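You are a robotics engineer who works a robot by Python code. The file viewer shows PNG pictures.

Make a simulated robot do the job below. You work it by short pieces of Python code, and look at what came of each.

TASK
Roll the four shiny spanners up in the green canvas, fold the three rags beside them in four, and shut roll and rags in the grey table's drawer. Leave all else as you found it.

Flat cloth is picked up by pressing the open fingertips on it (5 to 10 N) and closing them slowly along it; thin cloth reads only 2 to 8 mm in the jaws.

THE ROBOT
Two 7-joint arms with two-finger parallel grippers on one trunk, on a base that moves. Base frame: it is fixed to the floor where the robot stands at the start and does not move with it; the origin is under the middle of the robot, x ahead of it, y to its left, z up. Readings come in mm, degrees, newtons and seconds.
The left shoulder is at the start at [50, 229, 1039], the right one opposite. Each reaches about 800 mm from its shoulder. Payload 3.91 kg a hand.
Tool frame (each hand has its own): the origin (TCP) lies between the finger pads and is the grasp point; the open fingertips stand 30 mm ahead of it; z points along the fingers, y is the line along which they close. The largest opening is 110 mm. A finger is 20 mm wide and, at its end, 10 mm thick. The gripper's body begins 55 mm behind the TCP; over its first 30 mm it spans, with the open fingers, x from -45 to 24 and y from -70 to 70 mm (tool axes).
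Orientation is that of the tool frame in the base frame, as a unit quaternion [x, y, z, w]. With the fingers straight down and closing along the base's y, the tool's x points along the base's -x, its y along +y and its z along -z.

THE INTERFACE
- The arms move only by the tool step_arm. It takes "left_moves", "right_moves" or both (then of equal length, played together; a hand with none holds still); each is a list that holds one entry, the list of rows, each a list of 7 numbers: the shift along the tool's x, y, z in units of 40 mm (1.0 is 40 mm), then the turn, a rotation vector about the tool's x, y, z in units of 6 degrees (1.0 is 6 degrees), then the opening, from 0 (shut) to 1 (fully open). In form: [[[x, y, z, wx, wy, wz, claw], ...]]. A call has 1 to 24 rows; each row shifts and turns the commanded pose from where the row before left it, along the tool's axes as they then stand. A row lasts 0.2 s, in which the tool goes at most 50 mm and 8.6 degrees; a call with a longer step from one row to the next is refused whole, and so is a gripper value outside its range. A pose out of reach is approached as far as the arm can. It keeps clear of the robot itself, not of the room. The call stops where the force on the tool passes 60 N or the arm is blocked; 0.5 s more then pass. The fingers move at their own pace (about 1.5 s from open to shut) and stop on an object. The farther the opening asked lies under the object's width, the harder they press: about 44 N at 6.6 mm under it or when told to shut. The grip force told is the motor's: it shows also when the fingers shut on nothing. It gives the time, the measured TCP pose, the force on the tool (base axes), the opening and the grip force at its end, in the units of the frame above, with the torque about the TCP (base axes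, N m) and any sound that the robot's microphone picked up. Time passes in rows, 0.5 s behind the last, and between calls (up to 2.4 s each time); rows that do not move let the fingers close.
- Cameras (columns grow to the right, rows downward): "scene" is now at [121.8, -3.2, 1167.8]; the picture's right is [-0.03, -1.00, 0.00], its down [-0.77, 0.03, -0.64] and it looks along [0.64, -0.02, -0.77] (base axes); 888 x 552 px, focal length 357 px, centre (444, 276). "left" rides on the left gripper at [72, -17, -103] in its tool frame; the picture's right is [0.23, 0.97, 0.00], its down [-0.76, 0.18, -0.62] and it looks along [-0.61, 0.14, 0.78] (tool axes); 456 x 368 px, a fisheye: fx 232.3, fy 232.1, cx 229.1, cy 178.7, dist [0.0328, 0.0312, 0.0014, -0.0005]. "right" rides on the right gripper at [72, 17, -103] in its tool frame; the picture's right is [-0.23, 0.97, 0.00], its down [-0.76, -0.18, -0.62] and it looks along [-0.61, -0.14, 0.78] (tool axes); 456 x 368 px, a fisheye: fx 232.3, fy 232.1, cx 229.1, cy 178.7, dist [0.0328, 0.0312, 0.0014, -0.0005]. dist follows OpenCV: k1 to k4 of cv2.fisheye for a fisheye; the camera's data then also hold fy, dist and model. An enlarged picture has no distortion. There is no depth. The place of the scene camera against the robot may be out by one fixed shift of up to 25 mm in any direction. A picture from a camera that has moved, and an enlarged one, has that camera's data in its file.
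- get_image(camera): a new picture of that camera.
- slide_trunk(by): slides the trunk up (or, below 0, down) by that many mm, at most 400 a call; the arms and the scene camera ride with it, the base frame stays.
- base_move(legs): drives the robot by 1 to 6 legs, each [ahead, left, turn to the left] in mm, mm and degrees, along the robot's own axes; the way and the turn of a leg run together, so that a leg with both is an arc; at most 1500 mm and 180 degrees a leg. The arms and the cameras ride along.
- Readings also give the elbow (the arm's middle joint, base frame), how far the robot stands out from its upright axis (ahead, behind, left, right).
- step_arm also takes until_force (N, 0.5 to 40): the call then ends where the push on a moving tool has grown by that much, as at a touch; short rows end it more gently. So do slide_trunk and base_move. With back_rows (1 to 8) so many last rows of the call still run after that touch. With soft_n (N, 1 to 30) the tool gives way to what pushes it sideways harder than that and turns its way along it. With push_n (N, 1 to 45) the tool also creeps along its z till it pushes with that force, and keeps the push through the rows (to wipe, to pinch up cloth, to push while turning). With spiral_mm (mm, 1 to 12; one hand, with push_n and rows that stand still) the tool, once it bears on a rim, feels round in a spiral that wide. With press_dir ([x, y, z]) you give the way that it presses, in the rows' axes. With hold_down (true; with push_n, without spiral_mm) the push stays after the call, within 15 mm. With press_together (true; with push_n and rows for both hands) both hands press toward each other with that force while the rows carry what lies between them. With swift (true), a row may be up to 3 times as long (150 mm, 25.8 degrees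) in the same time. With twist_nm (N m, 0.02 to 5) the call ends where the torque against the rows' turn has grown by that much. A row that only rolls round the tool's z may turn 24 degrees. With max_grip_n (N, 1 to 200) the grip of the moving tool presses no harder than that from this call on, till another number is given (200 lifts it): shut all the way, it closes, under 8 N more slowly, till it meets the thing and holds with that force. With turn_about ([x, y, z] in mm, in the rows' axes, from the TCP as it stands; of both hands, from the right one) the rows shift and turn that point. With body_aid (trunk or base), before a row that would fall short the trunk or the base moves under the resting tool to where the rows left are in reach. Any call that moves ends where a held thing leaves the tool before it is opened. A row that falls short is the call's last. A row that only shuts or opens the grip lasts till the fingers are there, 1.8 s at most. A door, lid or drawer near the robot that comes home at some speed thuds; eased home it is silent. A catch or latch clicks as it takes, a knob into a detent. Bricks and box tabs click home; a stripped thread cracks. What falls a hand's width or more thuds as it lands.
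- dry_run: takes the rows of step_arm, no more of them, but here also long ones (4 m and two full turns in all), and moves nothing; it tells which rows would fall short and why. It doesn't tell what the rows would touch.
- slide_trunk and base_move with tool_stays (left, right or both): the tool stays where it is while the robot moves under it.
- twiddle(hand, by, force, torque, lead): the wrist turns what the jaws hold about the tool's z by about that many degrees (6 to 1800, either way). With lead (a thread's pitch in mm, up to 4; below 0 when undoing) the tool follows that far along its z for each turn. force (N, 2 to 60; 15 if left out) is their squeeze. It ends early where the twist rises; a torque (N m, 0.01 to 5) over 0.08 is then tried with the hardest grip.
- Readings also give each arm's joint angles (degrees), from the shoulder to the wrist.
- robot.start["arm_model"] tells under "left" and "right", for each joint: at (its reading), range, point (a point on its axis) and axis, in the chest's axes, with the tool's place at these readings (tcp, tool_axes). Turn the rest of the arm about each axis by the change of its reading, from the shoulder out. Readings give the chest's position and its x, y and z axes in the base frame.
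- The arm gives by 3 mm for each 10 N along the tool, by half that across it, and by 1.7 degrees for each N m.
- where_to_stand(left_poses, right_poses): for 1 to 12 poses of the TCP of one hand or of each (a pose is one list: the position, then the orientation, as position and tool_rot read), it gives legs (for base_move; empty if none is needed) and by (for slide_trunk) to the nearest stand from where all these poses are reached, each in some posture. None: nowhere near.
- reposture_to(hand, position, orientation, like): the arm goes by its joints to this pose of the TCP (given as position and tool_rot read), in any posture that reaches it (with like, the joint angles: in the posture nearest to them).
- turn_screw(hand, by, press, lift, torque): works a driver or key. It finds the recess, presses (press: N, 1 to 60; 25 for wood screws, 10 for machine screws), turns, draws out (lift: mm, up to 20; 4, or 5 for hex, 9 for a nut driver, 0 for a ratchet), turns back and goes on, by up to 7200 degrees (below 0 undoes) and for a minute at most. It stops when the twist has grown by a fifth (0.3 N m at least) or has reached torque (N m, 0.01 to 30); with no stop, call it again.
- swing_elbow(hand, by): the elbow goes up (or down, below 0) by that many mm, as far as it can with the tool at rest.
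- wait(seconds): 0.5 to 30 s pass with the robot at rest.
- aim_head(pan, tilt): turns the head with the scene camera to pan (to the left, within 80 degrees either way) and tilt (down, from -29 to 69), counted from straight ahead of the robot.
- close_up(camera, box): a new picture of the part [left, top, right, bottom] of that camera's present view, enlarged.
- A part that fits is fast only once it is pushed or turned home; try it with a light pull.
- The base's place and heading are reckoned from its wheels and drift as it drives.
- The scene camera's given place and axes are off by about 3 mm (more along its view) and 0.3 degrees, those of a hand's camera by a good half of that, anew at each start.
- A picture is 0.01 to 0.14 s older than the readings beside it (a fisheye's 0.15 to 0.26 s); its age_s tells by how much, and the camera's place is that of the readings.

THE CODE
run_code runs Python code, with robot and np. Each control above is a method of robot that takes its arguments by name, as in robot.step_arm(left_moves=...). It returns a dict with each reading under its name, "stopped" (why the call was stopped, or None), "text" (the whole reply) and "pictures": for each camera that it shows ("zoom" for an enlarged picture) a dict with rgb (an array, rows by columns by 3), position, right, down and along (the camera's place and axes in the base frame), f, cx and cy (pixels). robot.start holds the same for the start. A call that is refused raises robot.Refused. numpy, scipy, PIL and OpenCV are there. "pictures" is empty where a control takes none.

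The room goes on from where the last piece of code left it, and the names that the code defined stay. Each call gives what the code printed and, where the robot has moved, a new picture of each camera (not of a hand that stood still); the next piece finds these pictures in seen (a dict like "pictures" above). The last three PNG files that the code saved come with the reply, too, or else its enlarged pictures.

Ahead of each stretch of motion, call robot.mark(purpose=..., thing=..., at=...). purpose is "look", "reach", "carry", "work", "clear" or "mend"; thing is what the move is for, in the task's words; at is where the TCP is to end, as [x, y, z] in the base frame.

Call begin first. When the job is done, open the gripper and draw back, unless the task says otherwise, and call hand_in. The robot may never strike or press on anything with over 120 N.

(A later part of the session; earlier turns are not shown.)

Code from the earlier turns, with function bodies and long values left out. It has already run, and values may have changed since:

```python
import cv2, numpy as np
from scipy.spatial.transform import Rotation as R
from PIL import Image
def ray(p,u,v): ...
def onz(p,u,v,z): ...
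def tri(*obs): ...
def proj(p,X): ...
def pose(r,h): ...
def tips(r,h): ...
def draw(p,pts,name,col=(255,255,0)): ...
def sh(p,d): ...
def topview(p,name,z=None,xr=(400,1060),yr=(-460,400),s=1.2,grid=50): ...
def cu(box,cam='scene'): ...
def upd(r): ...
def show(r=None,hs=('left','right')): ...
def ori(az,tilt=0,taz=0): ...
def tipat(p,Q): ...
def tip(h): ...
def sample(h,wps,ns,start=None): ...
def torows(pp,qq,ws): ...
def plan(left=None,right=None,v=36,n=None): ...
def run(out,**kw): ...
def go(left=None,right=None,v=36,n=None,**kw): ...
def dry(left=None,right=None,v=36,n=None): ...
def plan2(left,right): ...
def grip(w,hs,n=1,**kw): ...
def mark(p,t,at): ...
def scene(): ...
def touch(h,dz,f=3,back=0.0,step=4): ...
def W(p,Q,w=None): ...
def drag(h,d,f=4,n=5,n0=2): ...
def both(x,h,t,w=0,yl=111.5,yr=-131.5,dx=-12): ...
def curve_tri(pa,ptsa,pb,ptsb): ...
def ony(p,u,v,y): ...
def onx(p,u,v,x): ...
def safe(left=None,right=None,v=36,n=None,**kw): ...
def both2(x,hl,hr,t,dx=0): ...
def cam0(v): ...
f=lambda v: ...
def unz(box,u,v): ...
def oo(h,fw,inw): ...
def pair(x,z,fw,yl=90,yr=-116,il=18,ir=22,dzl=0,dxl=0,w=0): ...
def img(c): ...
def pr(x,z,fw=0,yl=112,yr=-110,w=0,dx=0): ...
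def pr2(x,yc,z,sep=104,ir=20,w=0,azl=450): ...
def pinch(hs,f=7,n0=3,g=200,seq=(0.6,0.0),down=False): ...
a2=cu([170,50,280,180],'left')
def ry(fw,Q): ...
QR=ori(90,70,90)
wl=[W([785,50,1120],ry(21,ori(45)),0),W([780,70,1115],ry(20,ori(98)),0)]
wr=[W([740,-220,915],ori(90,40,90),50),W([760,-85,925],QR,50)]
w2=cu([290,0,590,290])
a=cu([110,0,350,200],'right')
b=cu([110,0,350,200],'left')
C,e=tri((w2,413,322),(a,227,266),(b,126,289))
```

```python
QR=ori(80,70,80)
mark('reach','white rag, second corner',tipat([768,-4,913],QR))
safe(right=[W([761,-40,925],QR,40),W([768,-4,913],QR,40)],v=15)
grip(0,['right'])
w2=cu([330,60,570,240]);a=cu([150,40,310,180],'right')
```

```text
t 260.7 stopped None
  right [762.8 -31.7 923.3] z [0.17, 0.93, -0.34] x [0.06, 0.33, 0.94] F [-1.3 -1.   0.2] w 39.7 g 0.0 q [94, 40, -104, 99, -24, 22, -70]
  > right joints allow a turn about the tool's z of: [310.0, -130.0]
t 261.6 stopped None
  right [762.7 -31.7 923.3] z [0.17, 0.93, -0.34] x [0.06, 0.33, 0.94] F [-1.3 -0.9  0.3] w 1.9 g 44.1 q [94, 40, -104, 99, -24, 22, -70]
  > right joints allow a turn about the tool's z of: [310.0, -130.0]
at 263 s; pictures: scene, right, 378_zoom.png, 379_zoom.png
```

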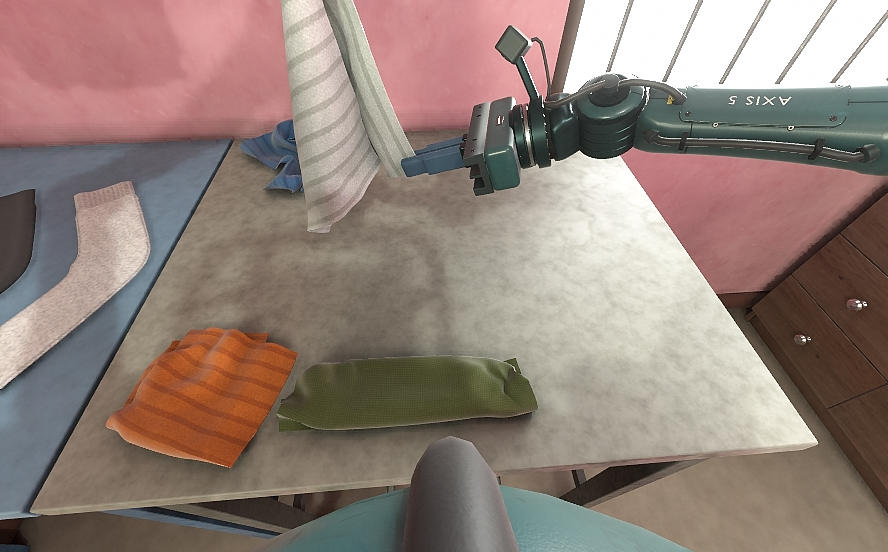

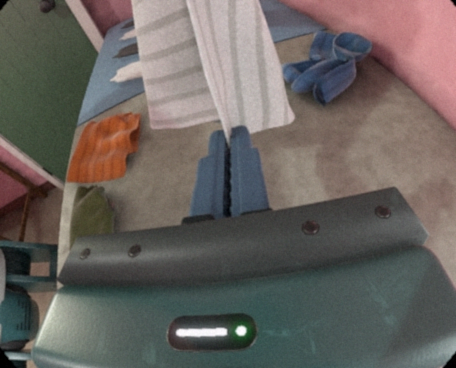

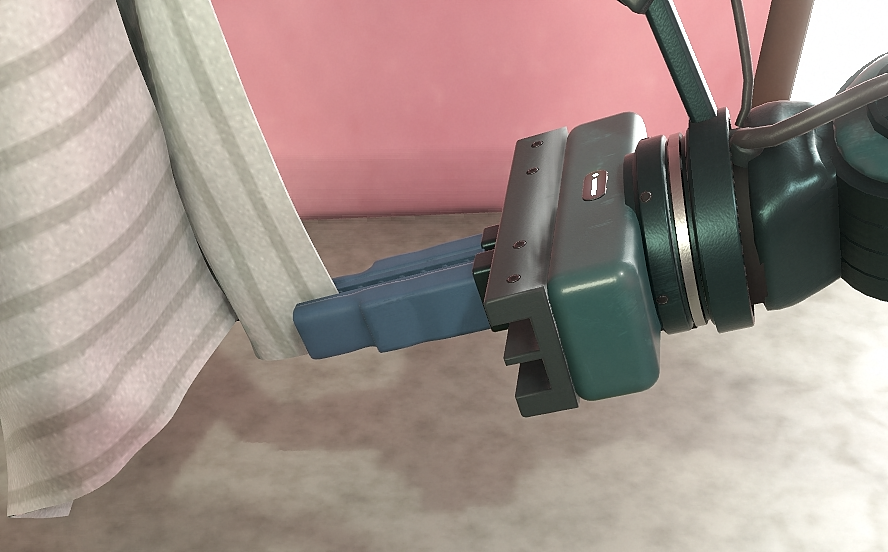

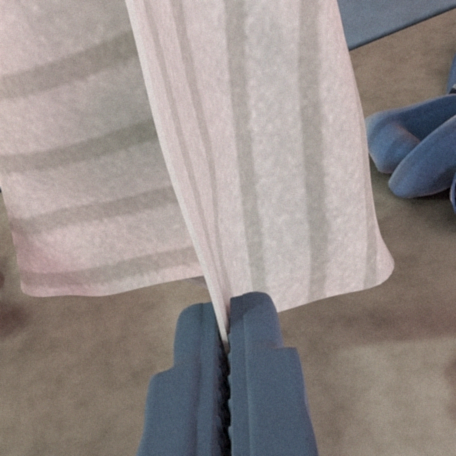

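```python
wl=[W([790,75,1100],ry(20,ori(55)),0),W([800,80,1065],ry(20,ori(5)),0)]
wr=[W([782,-85,965],ry(8,ori(86,42,86)),0),W([800,-134,1065],ry(20,ori(90,6,90)),0)]
mark('work','white rag, spreading',wr[-1][0])
safe(wl,wr,v=20)
w2=cu([290,0,590,290]);a=cu([110,20,350,200],'right');b=cu([110,20,350,200],'left')
```

```text
t 265.5 stopped None
  left [ 789.2   80.2 1092.9] z [0.34, -0.0, -0.94] x [0.94, 0.09, 0.34] F [ 0.1 -1.  -0.2] w 2.5 g 9.9 q [123, 26, -95, 82, -79, 93, 60]
  right [ 790.4 -137.7 1093.2] z [0.34, 0.11, -0.94] x [-0.03, 0.99, 0.1] F [-0.5  0.2 -0.3] w 1.9 g 44.5 q [143, 20, -127, 81, -50, 70, -45]
  > left joints allow a turn about the tool's z of: [230.0, -110.0]
  > right joints allow a turn about the tool's z of: [230.0, -130.0]
at 267 s; pictures: scene, right, left, 383_zoom.png, 384_zoom.png, 385_zoom.png
```

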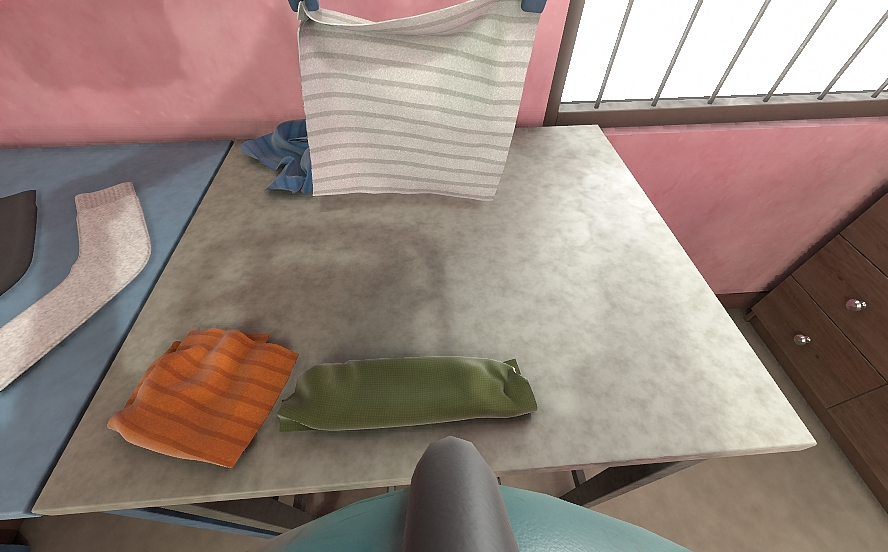

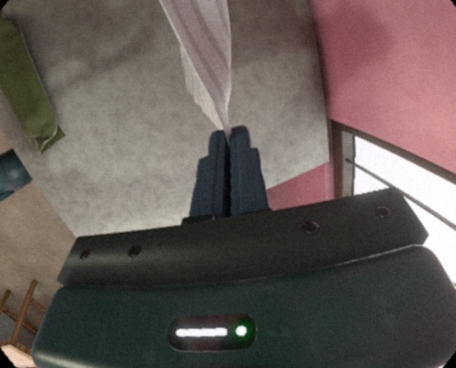

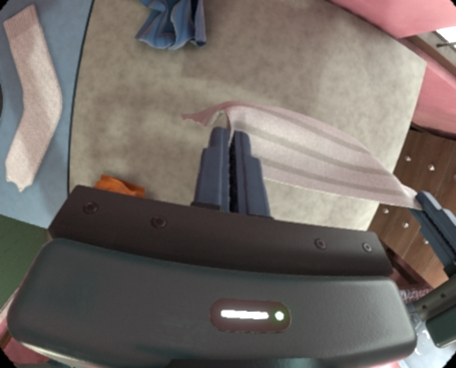

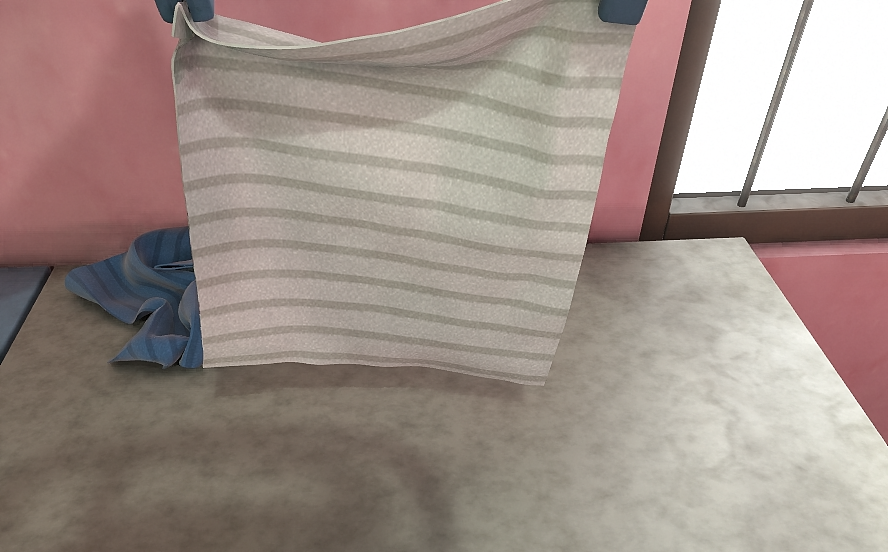

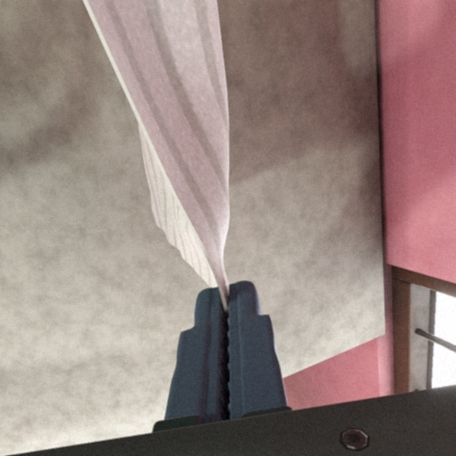

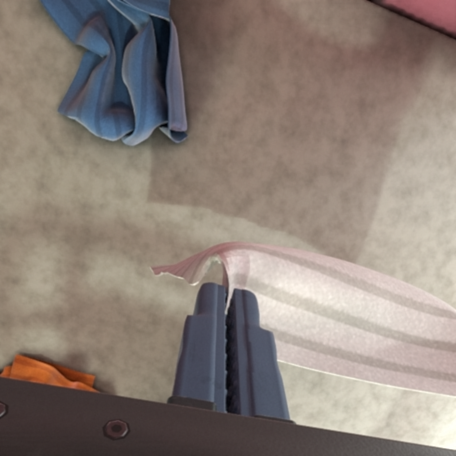

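```python
def pw(x,z,fw,yl=80,yr=-136,w=0,fwl=None,dxl=0,dzl=0):
    return W([x+dxl,yl,z+dzl],ry(fw if fwl is None else fwl,ori(3)),w),W([x,yr,z],ry(fw,ori(90,4,90)),w)
ps=[pw(625,1052,16),pw(640,1018,12),pw(715,950,6),pw(800,875,0)]
mark('work','white rag, first fold',ps[-1][0][0])
safe([p[0] for p in ps],[p[1] for p in ps],v=[26,14,22,22])
w2=cu([290,130,590,340]);topview([scene(),w2],'top.png',z=782,xr=(580,880),yr=(-220,180),s=2.4,grid=20);Image.fromarray(w2['rgb']).save('b.png')
```

```text
t 272.3 stopped None
  left [799.3  80.5 904.3] z [-0.0, 0.0, -1.0] x [1.0, 0.05, -0.0] F [-0.1 -1.  -0.4] w 2.5 g 10.4 q [104, 24, -101, 76, -76, 88, 54]
  right [ 799.9 -138.2  905.1] z [0.01, 0.07, -1.0] x [-0.0, 1.0, 0.07] F [-0.3 -0.1  0.1] w 1.9 g 43.5 q [116, 19, -123, 76, -57, 72, -45]
  > left joints allow a turn about the tool's z of: [220.0, -120.0]
  > right joints allow a turn about the tool's z of: [230.0, -130.0]
at 272 s; pictures: scene, right, left, top.png, b.png
```

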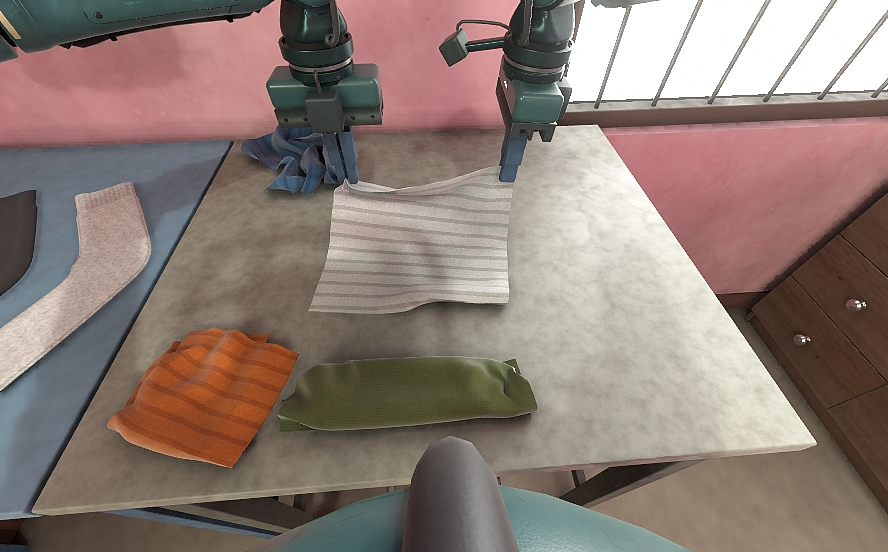

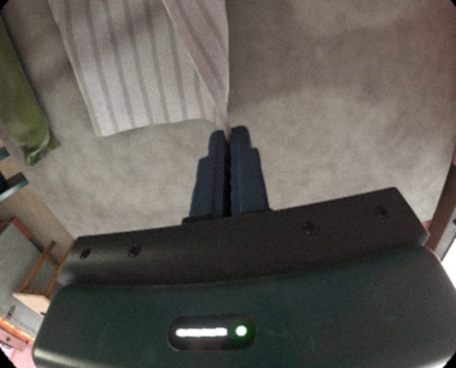

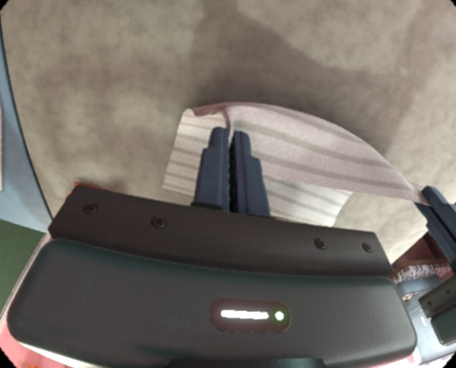

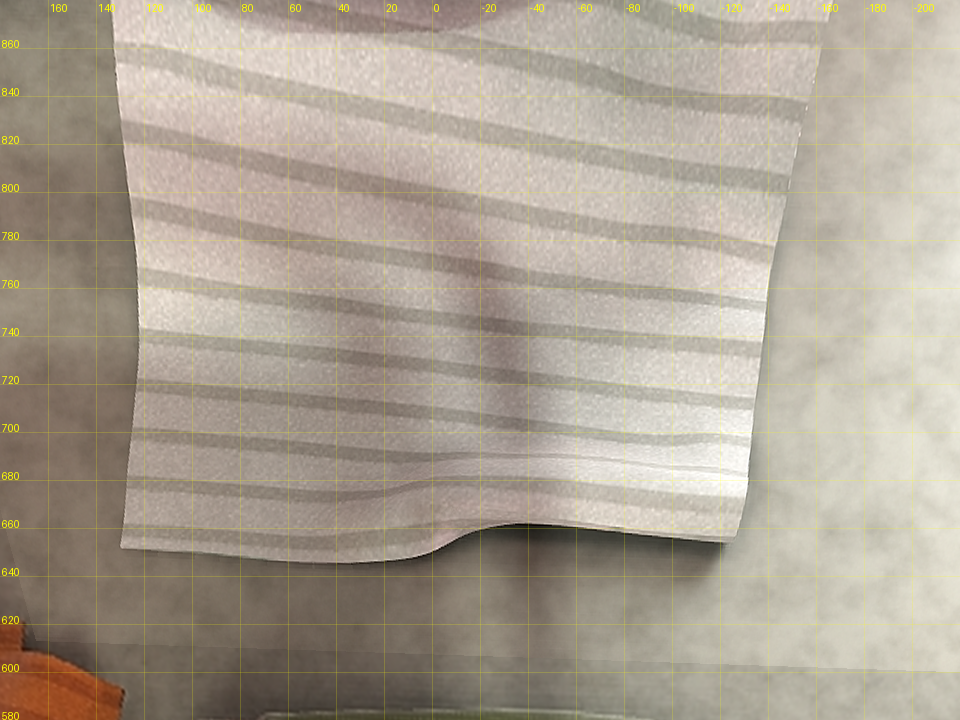

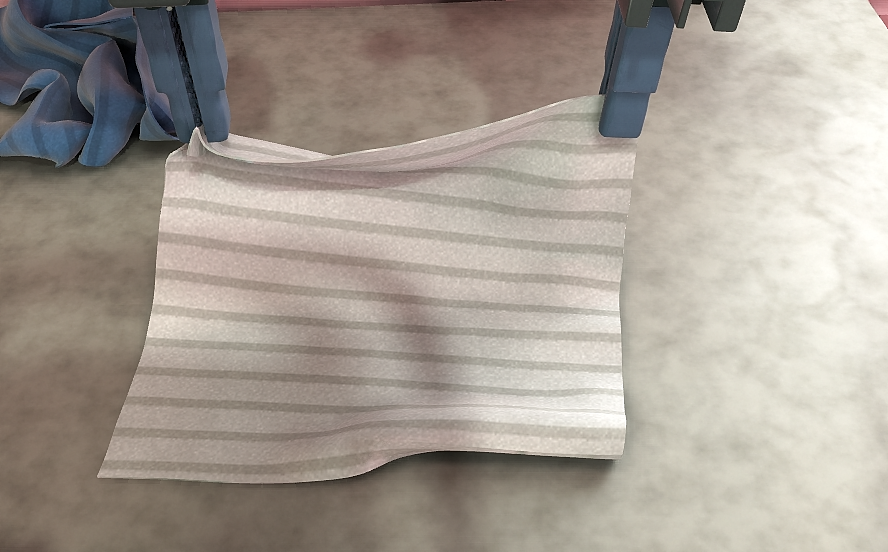

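```python
w3=cu([400,270,530,330]);a=cu([40,20,200,170],'right')
```

```text
at 272 s; pictures: 392_zoom.png, 393_zoom.png
```

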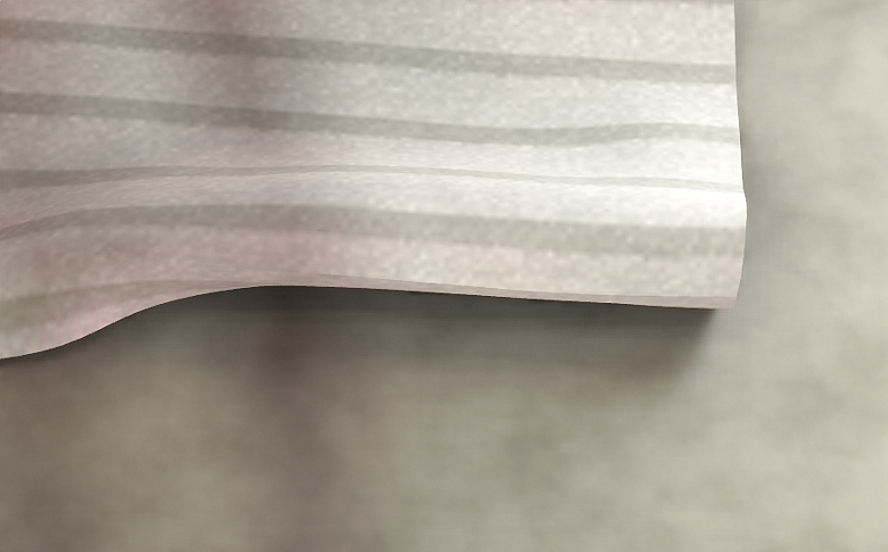

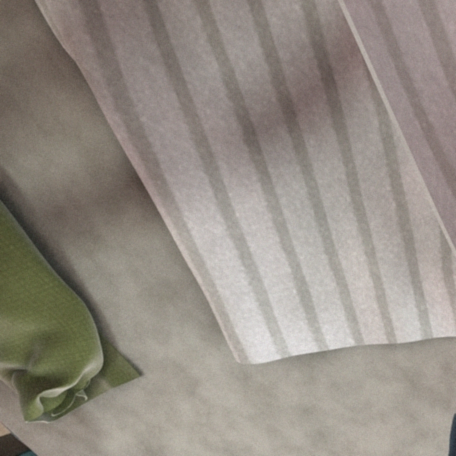

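```python
ps=[pw(865,838,8,yl=84,yr=-132,dxl=-10),pw(930,822,20,yl=88,yr=-127,dxl=-22)]
mark('work','white rag, laying flat',ps[-1][0][0])
safe([p[0] for p in ps],[p[1] for p in ps],v=18)
w2=cu([290,130,590,340]);topview([scene(),w2],'top.png',z=782,xr=(620,980),yr=(-220,180),s=2.2,grid=20);Image.fromarray(w2['rgb']).save('b.png')
```

```text
t 274.3 stopped None
  left [897.7  87.6 850.3] z [0.34, -0.01, -0.94] x [0.94, 0.05, 0.34] F [-0.3 -0.5 -0.4] w 2.5 g 10.1 q [97, 20, -105, 66, -93, 67, 51]
  right [ 919.5 -129.1  849.5] z [0.33, 0.07, -0.94] x [-0.03, 1.0, 0.07] F [-0.6  0.  -0.2] w 1.9 g 44.0 q [105, 9, -126, 55, -67, 55, -51]
  > left joints allow a turn about the tool's z of: [220.0, -120.0]
  > right joints allow a turn about the tool's z of: [230.0, -120.0]
at 274 s; pictures: scene, right, left, top.png, b.png
```

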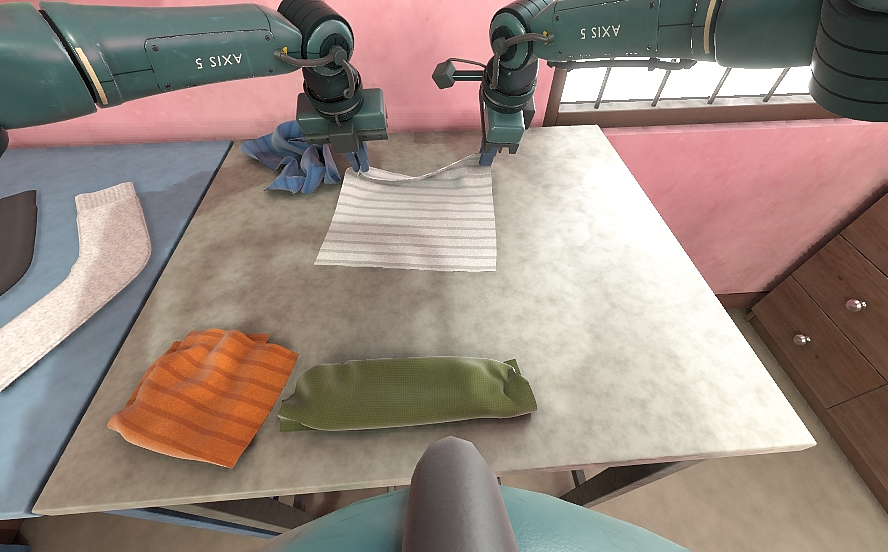

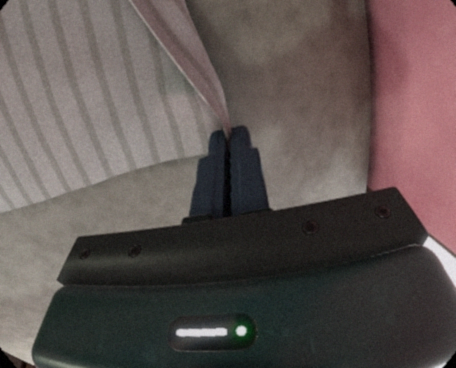

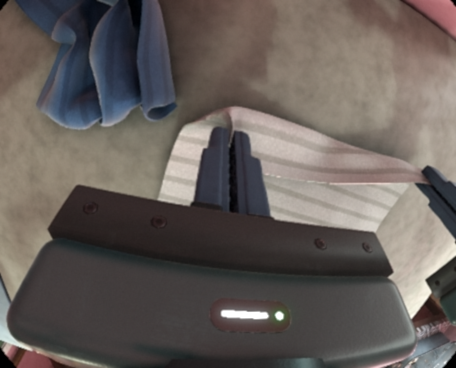

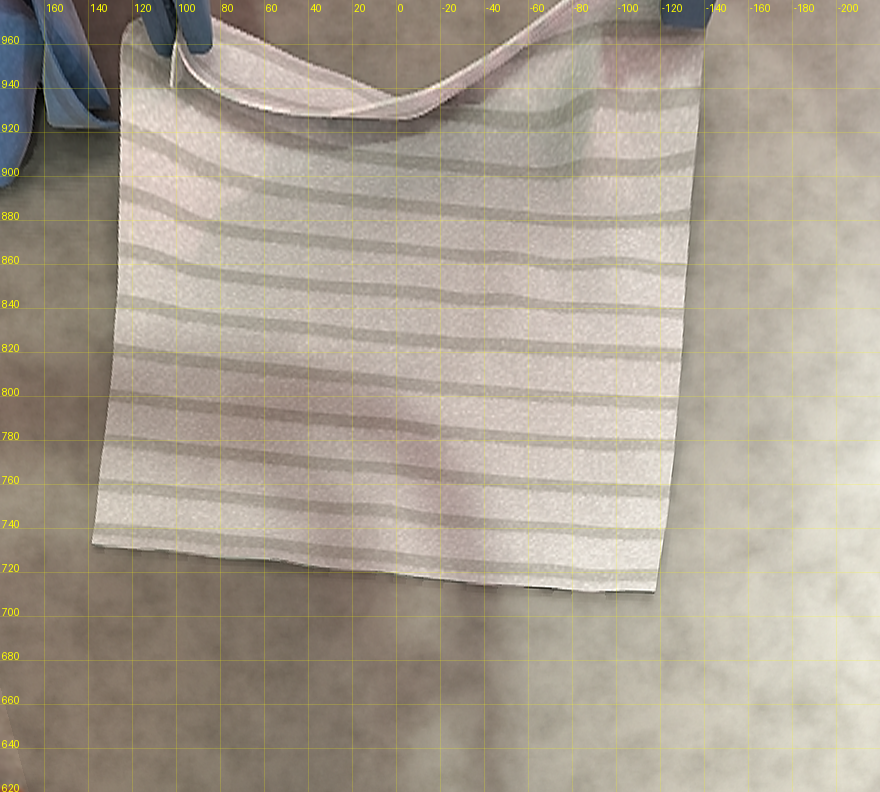

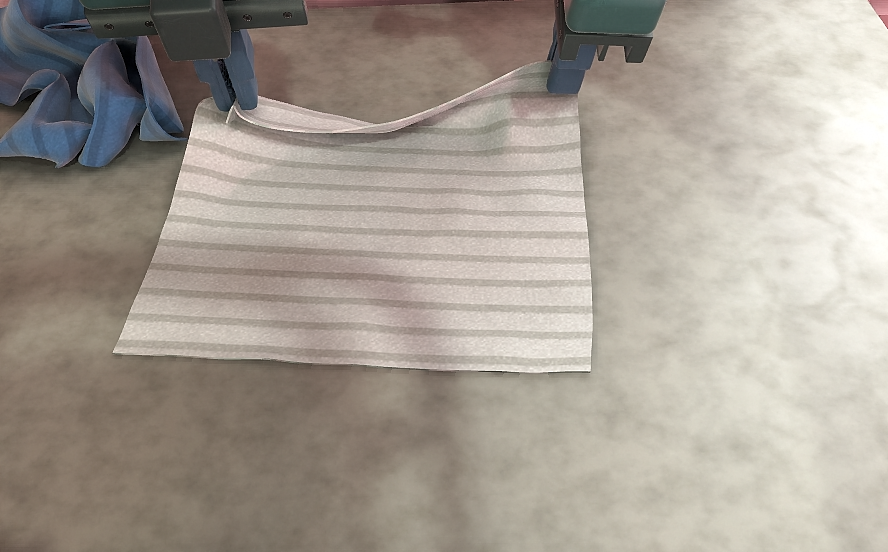

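```python
def pw2(x,z,fw,yl,yr,dx,w=0):
    return W([x+dx,yl,z],ry(fw,ori(-3)),w),W([x-dx,yr,z+2],ry(fw,ori(86,3,86)),w)
ps=[pw2(895,858,22,96,-121,-4),pw2(840,870,27,103,-115,2),pw2(785,845,33,109,-110,6),pw2(750,815,38,113,-107,7),pw2(737,798,40,114,-106,7)]
mark('work','white rag, first fold',ps[-1][0][0])
safe([p[0] for p in ps],[p[1] for p in ps],v=[20,20,20,16,10])
w2=cu([290,130,590,340]);topview([scene(),w2],'top.png',z=784,xr=(660,920),yr=(-220,180),s=2.2,grid=20)
a=cu([110,0,350,220],'left');b=cu([110,0,350,220],'right');Image.fromarray(np.hstack([a['rgb'],b['rgb']])).save('a.png')
```

```text
t 278.4 stopped None
  left [724.8 113.3 821. ] z [0.64, 0.0, -0.77] x [0.76, -0.05, 0.64] F [ 0.9 -0.8 -0.1] w 2.5 g 10.1 q [101, 42, -117, 126, -138, 70, 96]
  right [ 711.2 -107.5  821.3] z [0.65, 0.05, -0.76] x [0.02, 1.0, 0.08] F [-0.8  0.4 -0.7] w 1.9 g 44.3 q [116, 19, -131, 124, -133, 62, 35]
  > left joints allow a turn about the tool's z of: [290.0, -120.0]
  > right joints allow a turn about the tool's z of: [190.0, -220.0]
at 278 s; pictures: scene, right, left, top.png, a.png
```

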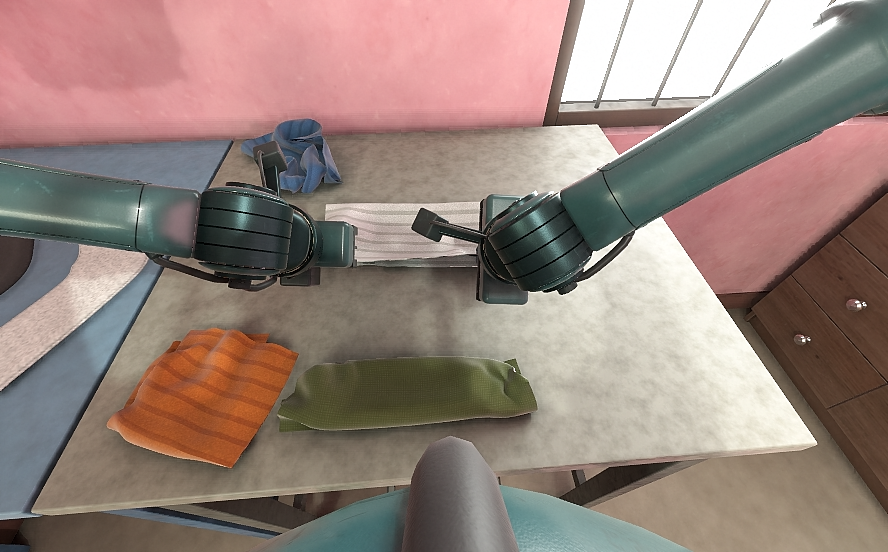

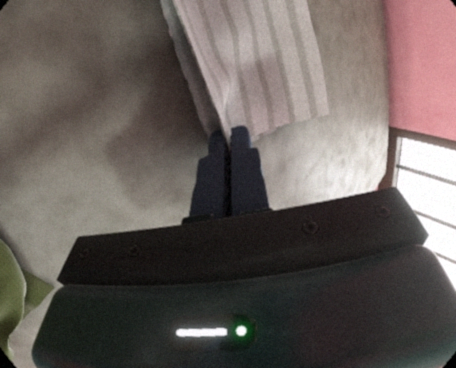

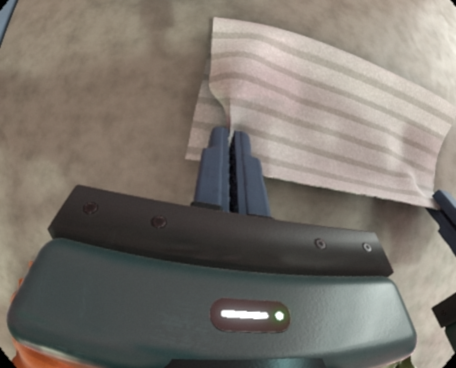

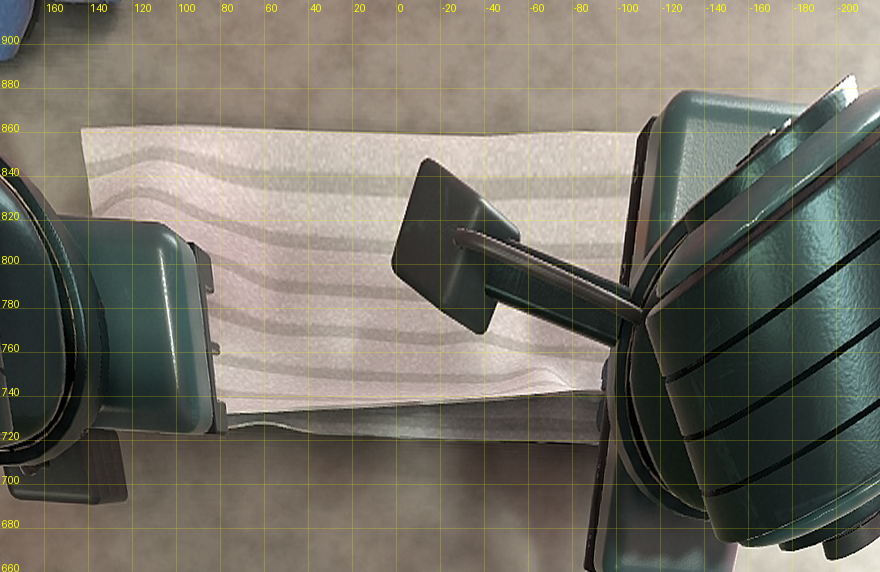

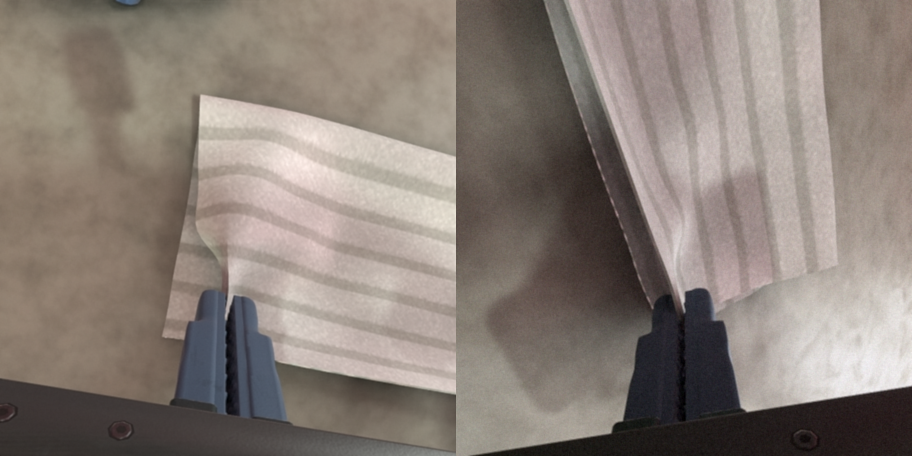

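```python
mark('clear','white rag',[700,200,900])
l0,r0=pw2(737,798,40,114,-106,7,w=15)
wl=[l0,W([722,118,822],ry(38,ori(-3)),20),W([720,190,870],ry(20,ori(-30)),30),W([720,230,890],ry(5,ori(-70)),40)]
wr=[r0,W([706,-108,824],ry(38,ori(86,3,86)),20),W([770,-70,860],ry(20,ori(48)),50),W([846,8,825],ry(8,ori(-2)),50)]
safe(wl,wr,n=[3,2,0,0])
w2=cu([290,160,590,320]);Rc=img('right');topview([Rc],'a.png',z=785,xr=(690,910),yr=(-150,170),s=2.8,grid=20);Image.fromarray(w2['rgb']).save('b.png')
```

```text
t 282.4 stopped None
  left [717.9 229.7 919.8] z [0.09, 0.0, -1.0] x [0.34, -0.94, 0.03] F [-0.2 -0.7 -0.1] w 40.3 g 0.0 q [119, 55, -113, 106, -78, 83, -22]
  right [841.6   7.6 855. ] z [0.14, 0.0, -0.99] x [0.99, -0.04, 0.14] F [-0.5 -0.2 -0.3] w 49.9 g 0.0 q [101, -7, -113, 48, -72, 75, 54]
  > left joints allow a turn about the tool's z of: [150.0, -200.0]
  > right joints allow a turn about the tool's z of: [120.0, -220.0]
at 282 s; pictures: scene, right, left, a.png, b.png
```

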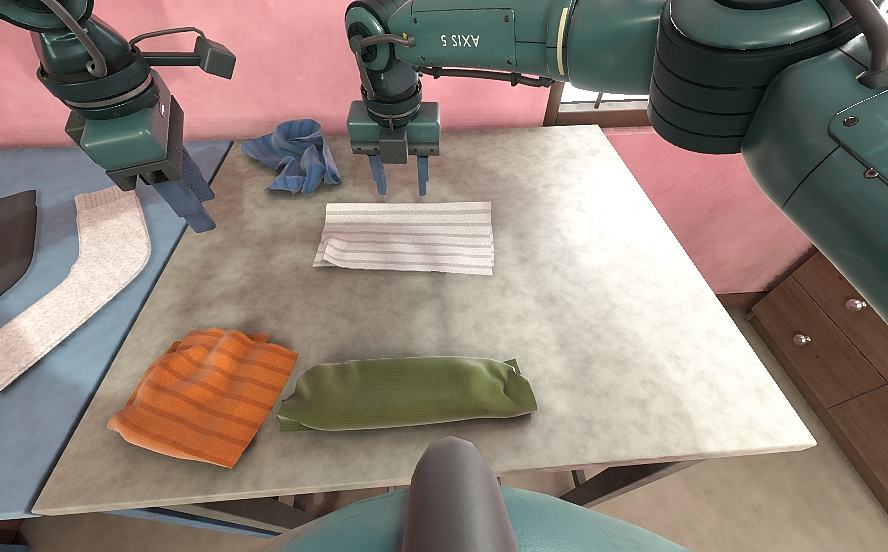

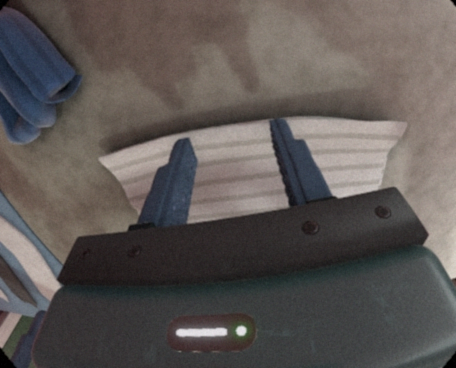

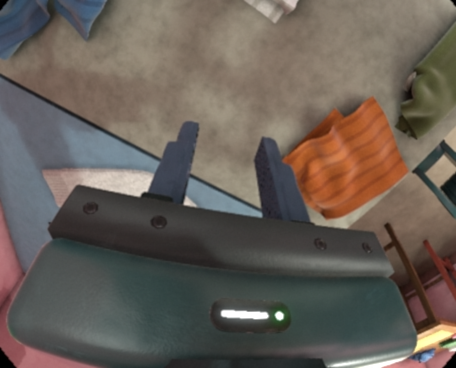

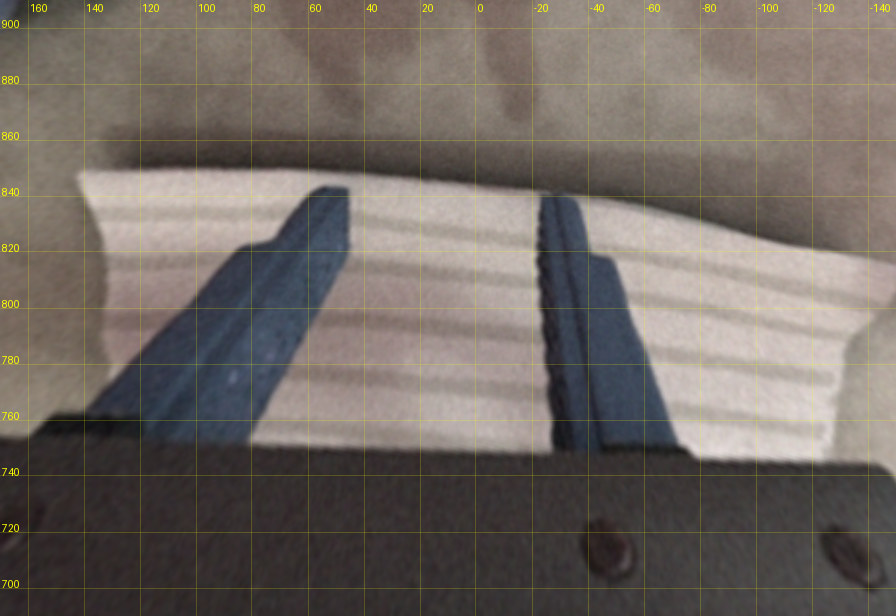

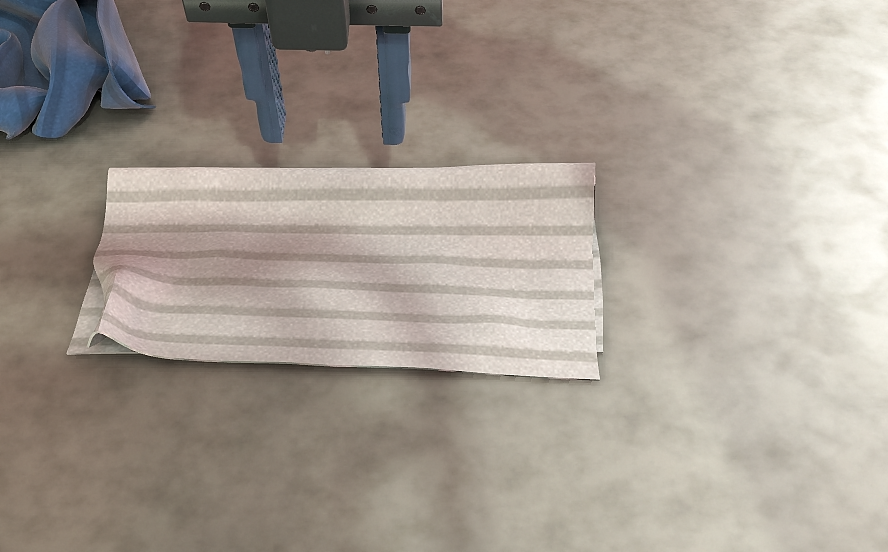

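```python
A1=tri((w2,108,168),(Rc,99,158));A2=tri((w2,595,163),(Rc,407,122));print(A1,A2)
print(curve_tri(w2,[(335,167)],Rc,[(150,140),(190,130),(230,123),(270,118),(320,116)]))
print([onz(w2,*uv,783) for uv in[(67,353),(602,351),(598,379),(335,365)]])
```

```text
(array([850.6, 136.2, 793.4]), [2.0, 2.0]) (array([ 827.4, -125.5,  813. ]), [4.5, 4.5])
(335, 167) (array([848.8,  15.3, 793.7]), [0.0, 0.0])
[(array([848.8,  15.3, 793.7]), [0.0, 0.0])]
[array([728.3, 138.6, 783. ]), array([ 720.9, -115.5,  783. ]), array([ 703.7, -111.6,  783. ]), array([716.5,  11.1, 783. ])]
at 282 s; pictures: none, as the robot has not moved
```

```python
Q=ori(-4,4,0)
mark('reach','white rag, middle of the fold',tipat([845,7,786],Q))
if safe(right=[W([845,7,788],Q,50)],v=10):
    pinch(['right'],f=7)
w2=cu([290,160,590,320]);a=cu([110,20,350,220],'right')
```

```text
t 283.6 stopped None
  right [842.8   7.2 818. ] z [0.06, 0.0, -1.0] x [1.0, -0.07, 0.06] F [ 0.  -0.2  0.4] w 49.9 g 0.0 q [95, -10, -113, 40, -71, 76, 51]
  > right joints allow a turn about the tool's z of: [120.0, -220.0]
t 294.5 stopped None
  right [843.2   7.7 817.4] z [0.08, 0.01, -1.0] x [0.99, -0.07, 0.08] F [0.  1.5 7.1] w 3.1 g 12.5 q [95, -9, -113, 41, -71, 76, 52]
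  > right joints allow a turn about the tool's z of: [120.0, -220.0]
at 295 s; pictures: scene, right, 414_zoom.png, 415_zoom.png
```

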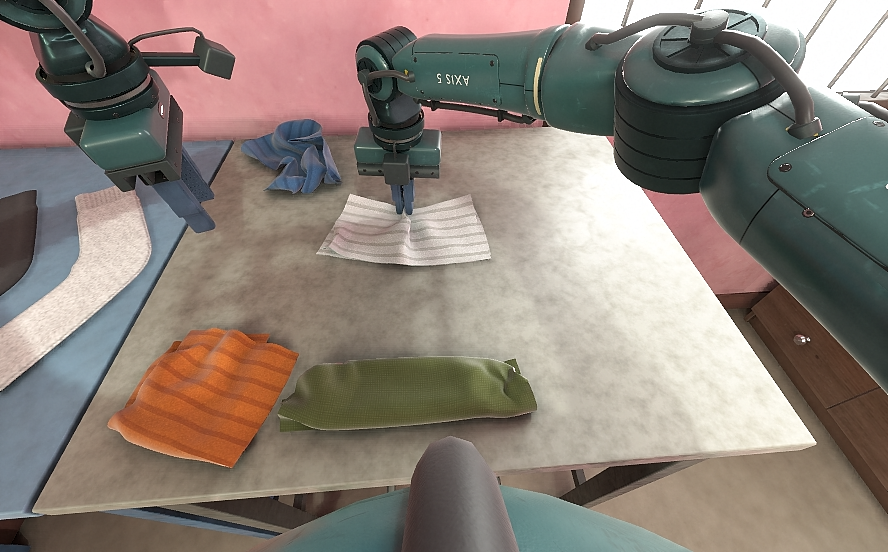

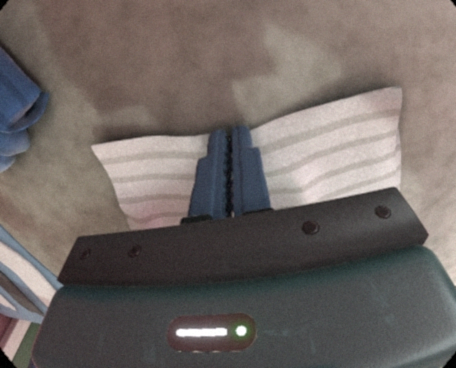

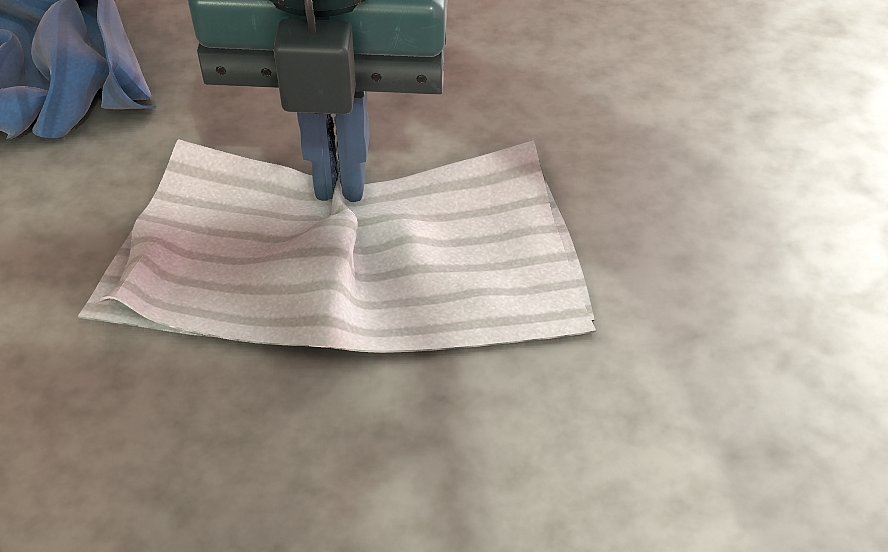

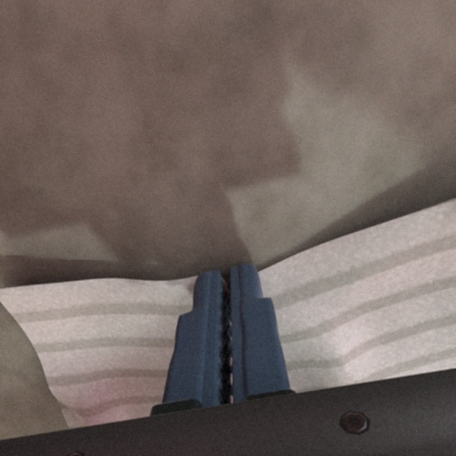

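```python
QL=ori(270,55,-90)
wr=[W([835,5,830],ori(-4,4),0),W([790,-20,905],ori(-4,2),0),W([765,-60,965],ori(-30,0),0),W([760,-100,978],ori(-92),0)]
wl=[W([725,225,895],ry(4,ori(-75,5,-90)),45),W([735,205,910],ori(-83,18,-90),50),W([750,160,930],ori(-88,35,-90),50),W([760,75,955],QL,50)]
mark('work','white rag, second fold',wr[-1][0])
safe(wl,wr,v=[16,24,24,24])
w2=cu([330,70,600,300]);a=cu([110,20,350,200],'left');b=cu([110,20,350,200],'right')
```

```text
t 298.8 stopped None
  left [759.7  99.6 971.3] z [0.0, -0.82, -0.57] x [-0.0, -0.57, 0.82] F [-0.4 -0.1 -0.6] w 50.5 g 0.1 q [98, 53, -94, 91, -38, 61, -63]
  right [ 761.8 -100.4 1005.9] z [-0.01, -0.01, -1.0] x [-0.03, -1.0, 0.01] F [ 0.1 -0.1 -0.2] w 3.1 g 12.0 q [126, 14, -117, 75, -52, 86, 143]
  > left joints allow a turn about the tool's z of: [120.0, -260.0]
  > right joints allow a turn about the tool's z of: [40.0, -320.0]
at 300 s; pictures: scene, right, left, 419_zoom.png, 420_zoom.png, 421_zoom.png
```

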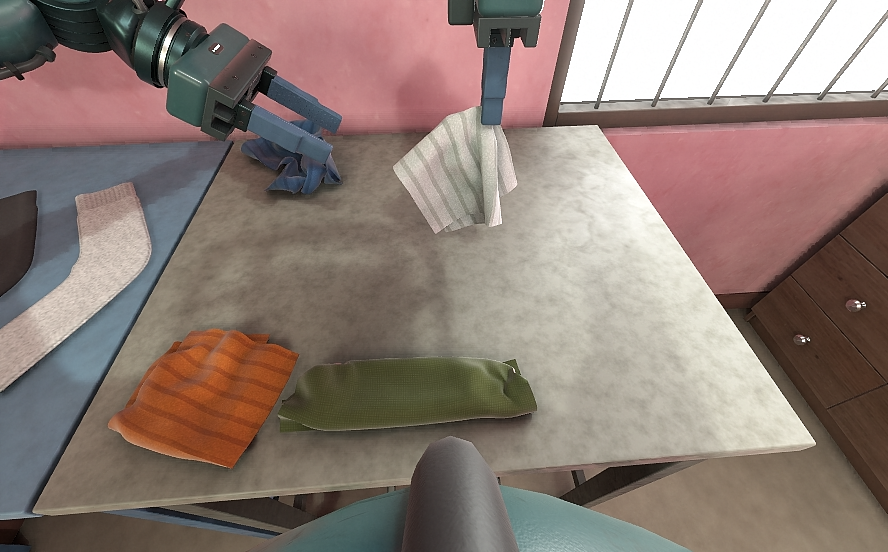

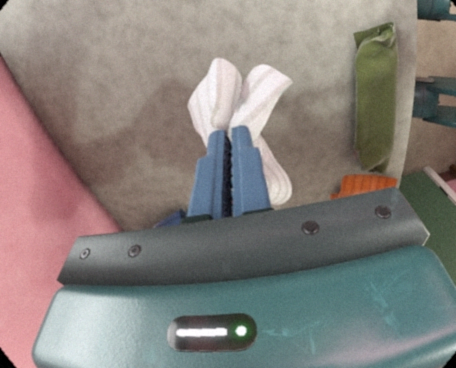

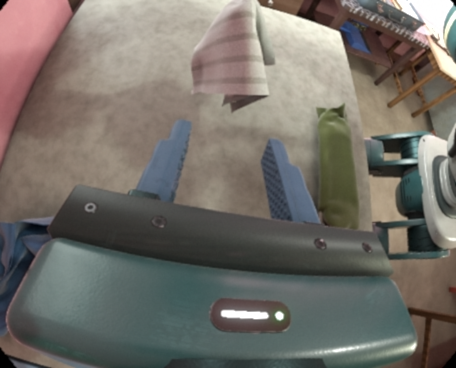

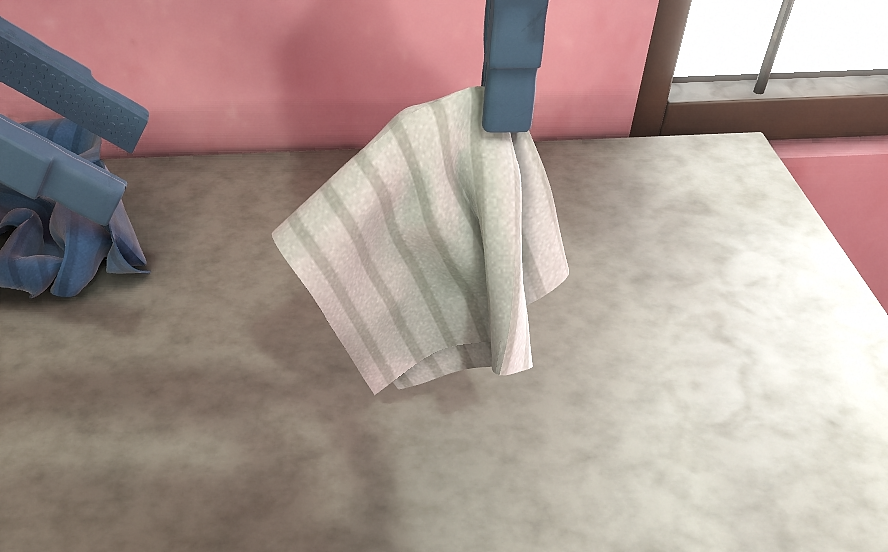

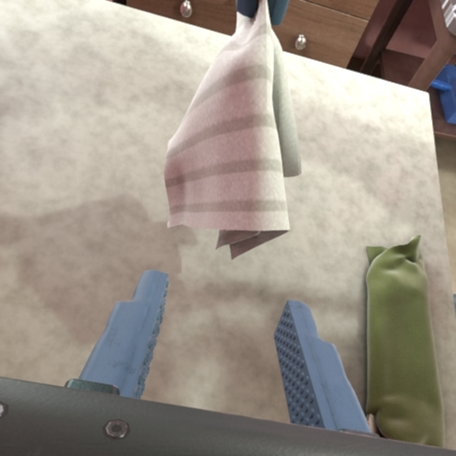

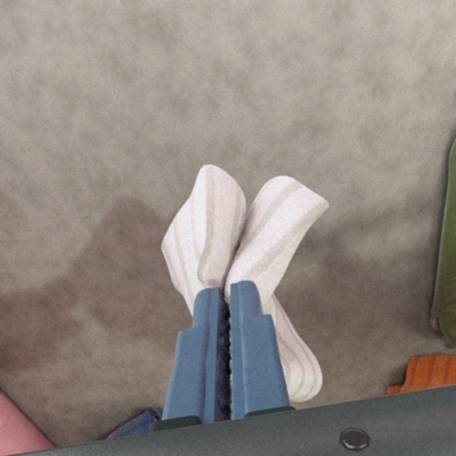

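```python
E,e=tri((w2,273,234),(a,289,230));print(E,e)
print('ridge',curve_tri(a,[(280,150),(273,80)],w2,[(273,234),(340,170),(405,108),(480,87)]))
print('near corner',tri((w2,375,394),(a,232,260)),'far bulge',curve_tri(a,[(168,225),(220,228)],w2,[(273,234),(330,280),(400,350)]))
print(tip('left'),tip('right'))
```

```text
[729.9  11.3 935.9] [3.7, 3.7]
(280, 150) (array([743.3, -15.7, 954.6]), [0.1, 0.1])
(273, 80) (array([754.5, -38.6, 970.6]), [0.2, 0.2])
ridge [(array([743.3, -15.7, 954.6]), [0.1, 0.1]), (array([754.5, -38.6, 970.6]), [0.2, 0.2])]
(168, 225) (array([797.1, -13.8, 869.3]), [4.3, 4.3])
(220, 228) (array([763.8,  -2.1, 901. ]), [0.0, 0.0])
near corner (array([744.4, -34.6, 822.5]), [2.0, 2.0]) far bulge [(array([797.1, -13.8, 869.3]), [4.3, 4.3]), (array([763.8,  -2.1, 901. ]), [0.0, 0.0])]
[759.8  75.1 954.1] [ 761.6 -100.7  975.9]
at 300 s; pictures: none, as the robot has not moved
```

```python
QL=ori(292,48,292)
mark('reach','white rag, end of the fold line',tipat([742,-12,933],QL))
safe(left=[W([732,22,962],QL,50),W([742,-12,933],QL,50)],v=15)
grip(0,['left'])
print(np.linalg.norm(tip('left')-tip('right')))
w2=cu([330,70,600,300]);a=cu([110,20,350,200],'left')
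```

```text
t 302.2 stopped None
  left [733.8   8.5 953.3] z [0.27, -0.69, -0.67] x [0.25, -0.62, 0.74] F [-0.3 -0.9 -0.4] w 50.5 g 0.0 q [115, 44, -112, 111, -67, 32, -10]
  > left joints allow a turn about the tool's z of: [160.0, -240.0]
t 303.2 stopped None
  left [733.4   8.4 953.3] z [0.27, -0.69, -0.67] x [0.25, -0.62, 0.74] F [-0.1 -1.  -0.6] w 3.4 g 43.8 q [115, 44, -112, 111, -67, 32, -10]
  > left joints allow a turn about the tool's z of: [160.0, -240.0]
100.01566305650222
at 304 s; pictures: scene, left, 426_zoom.png, 427_zoom.png
```

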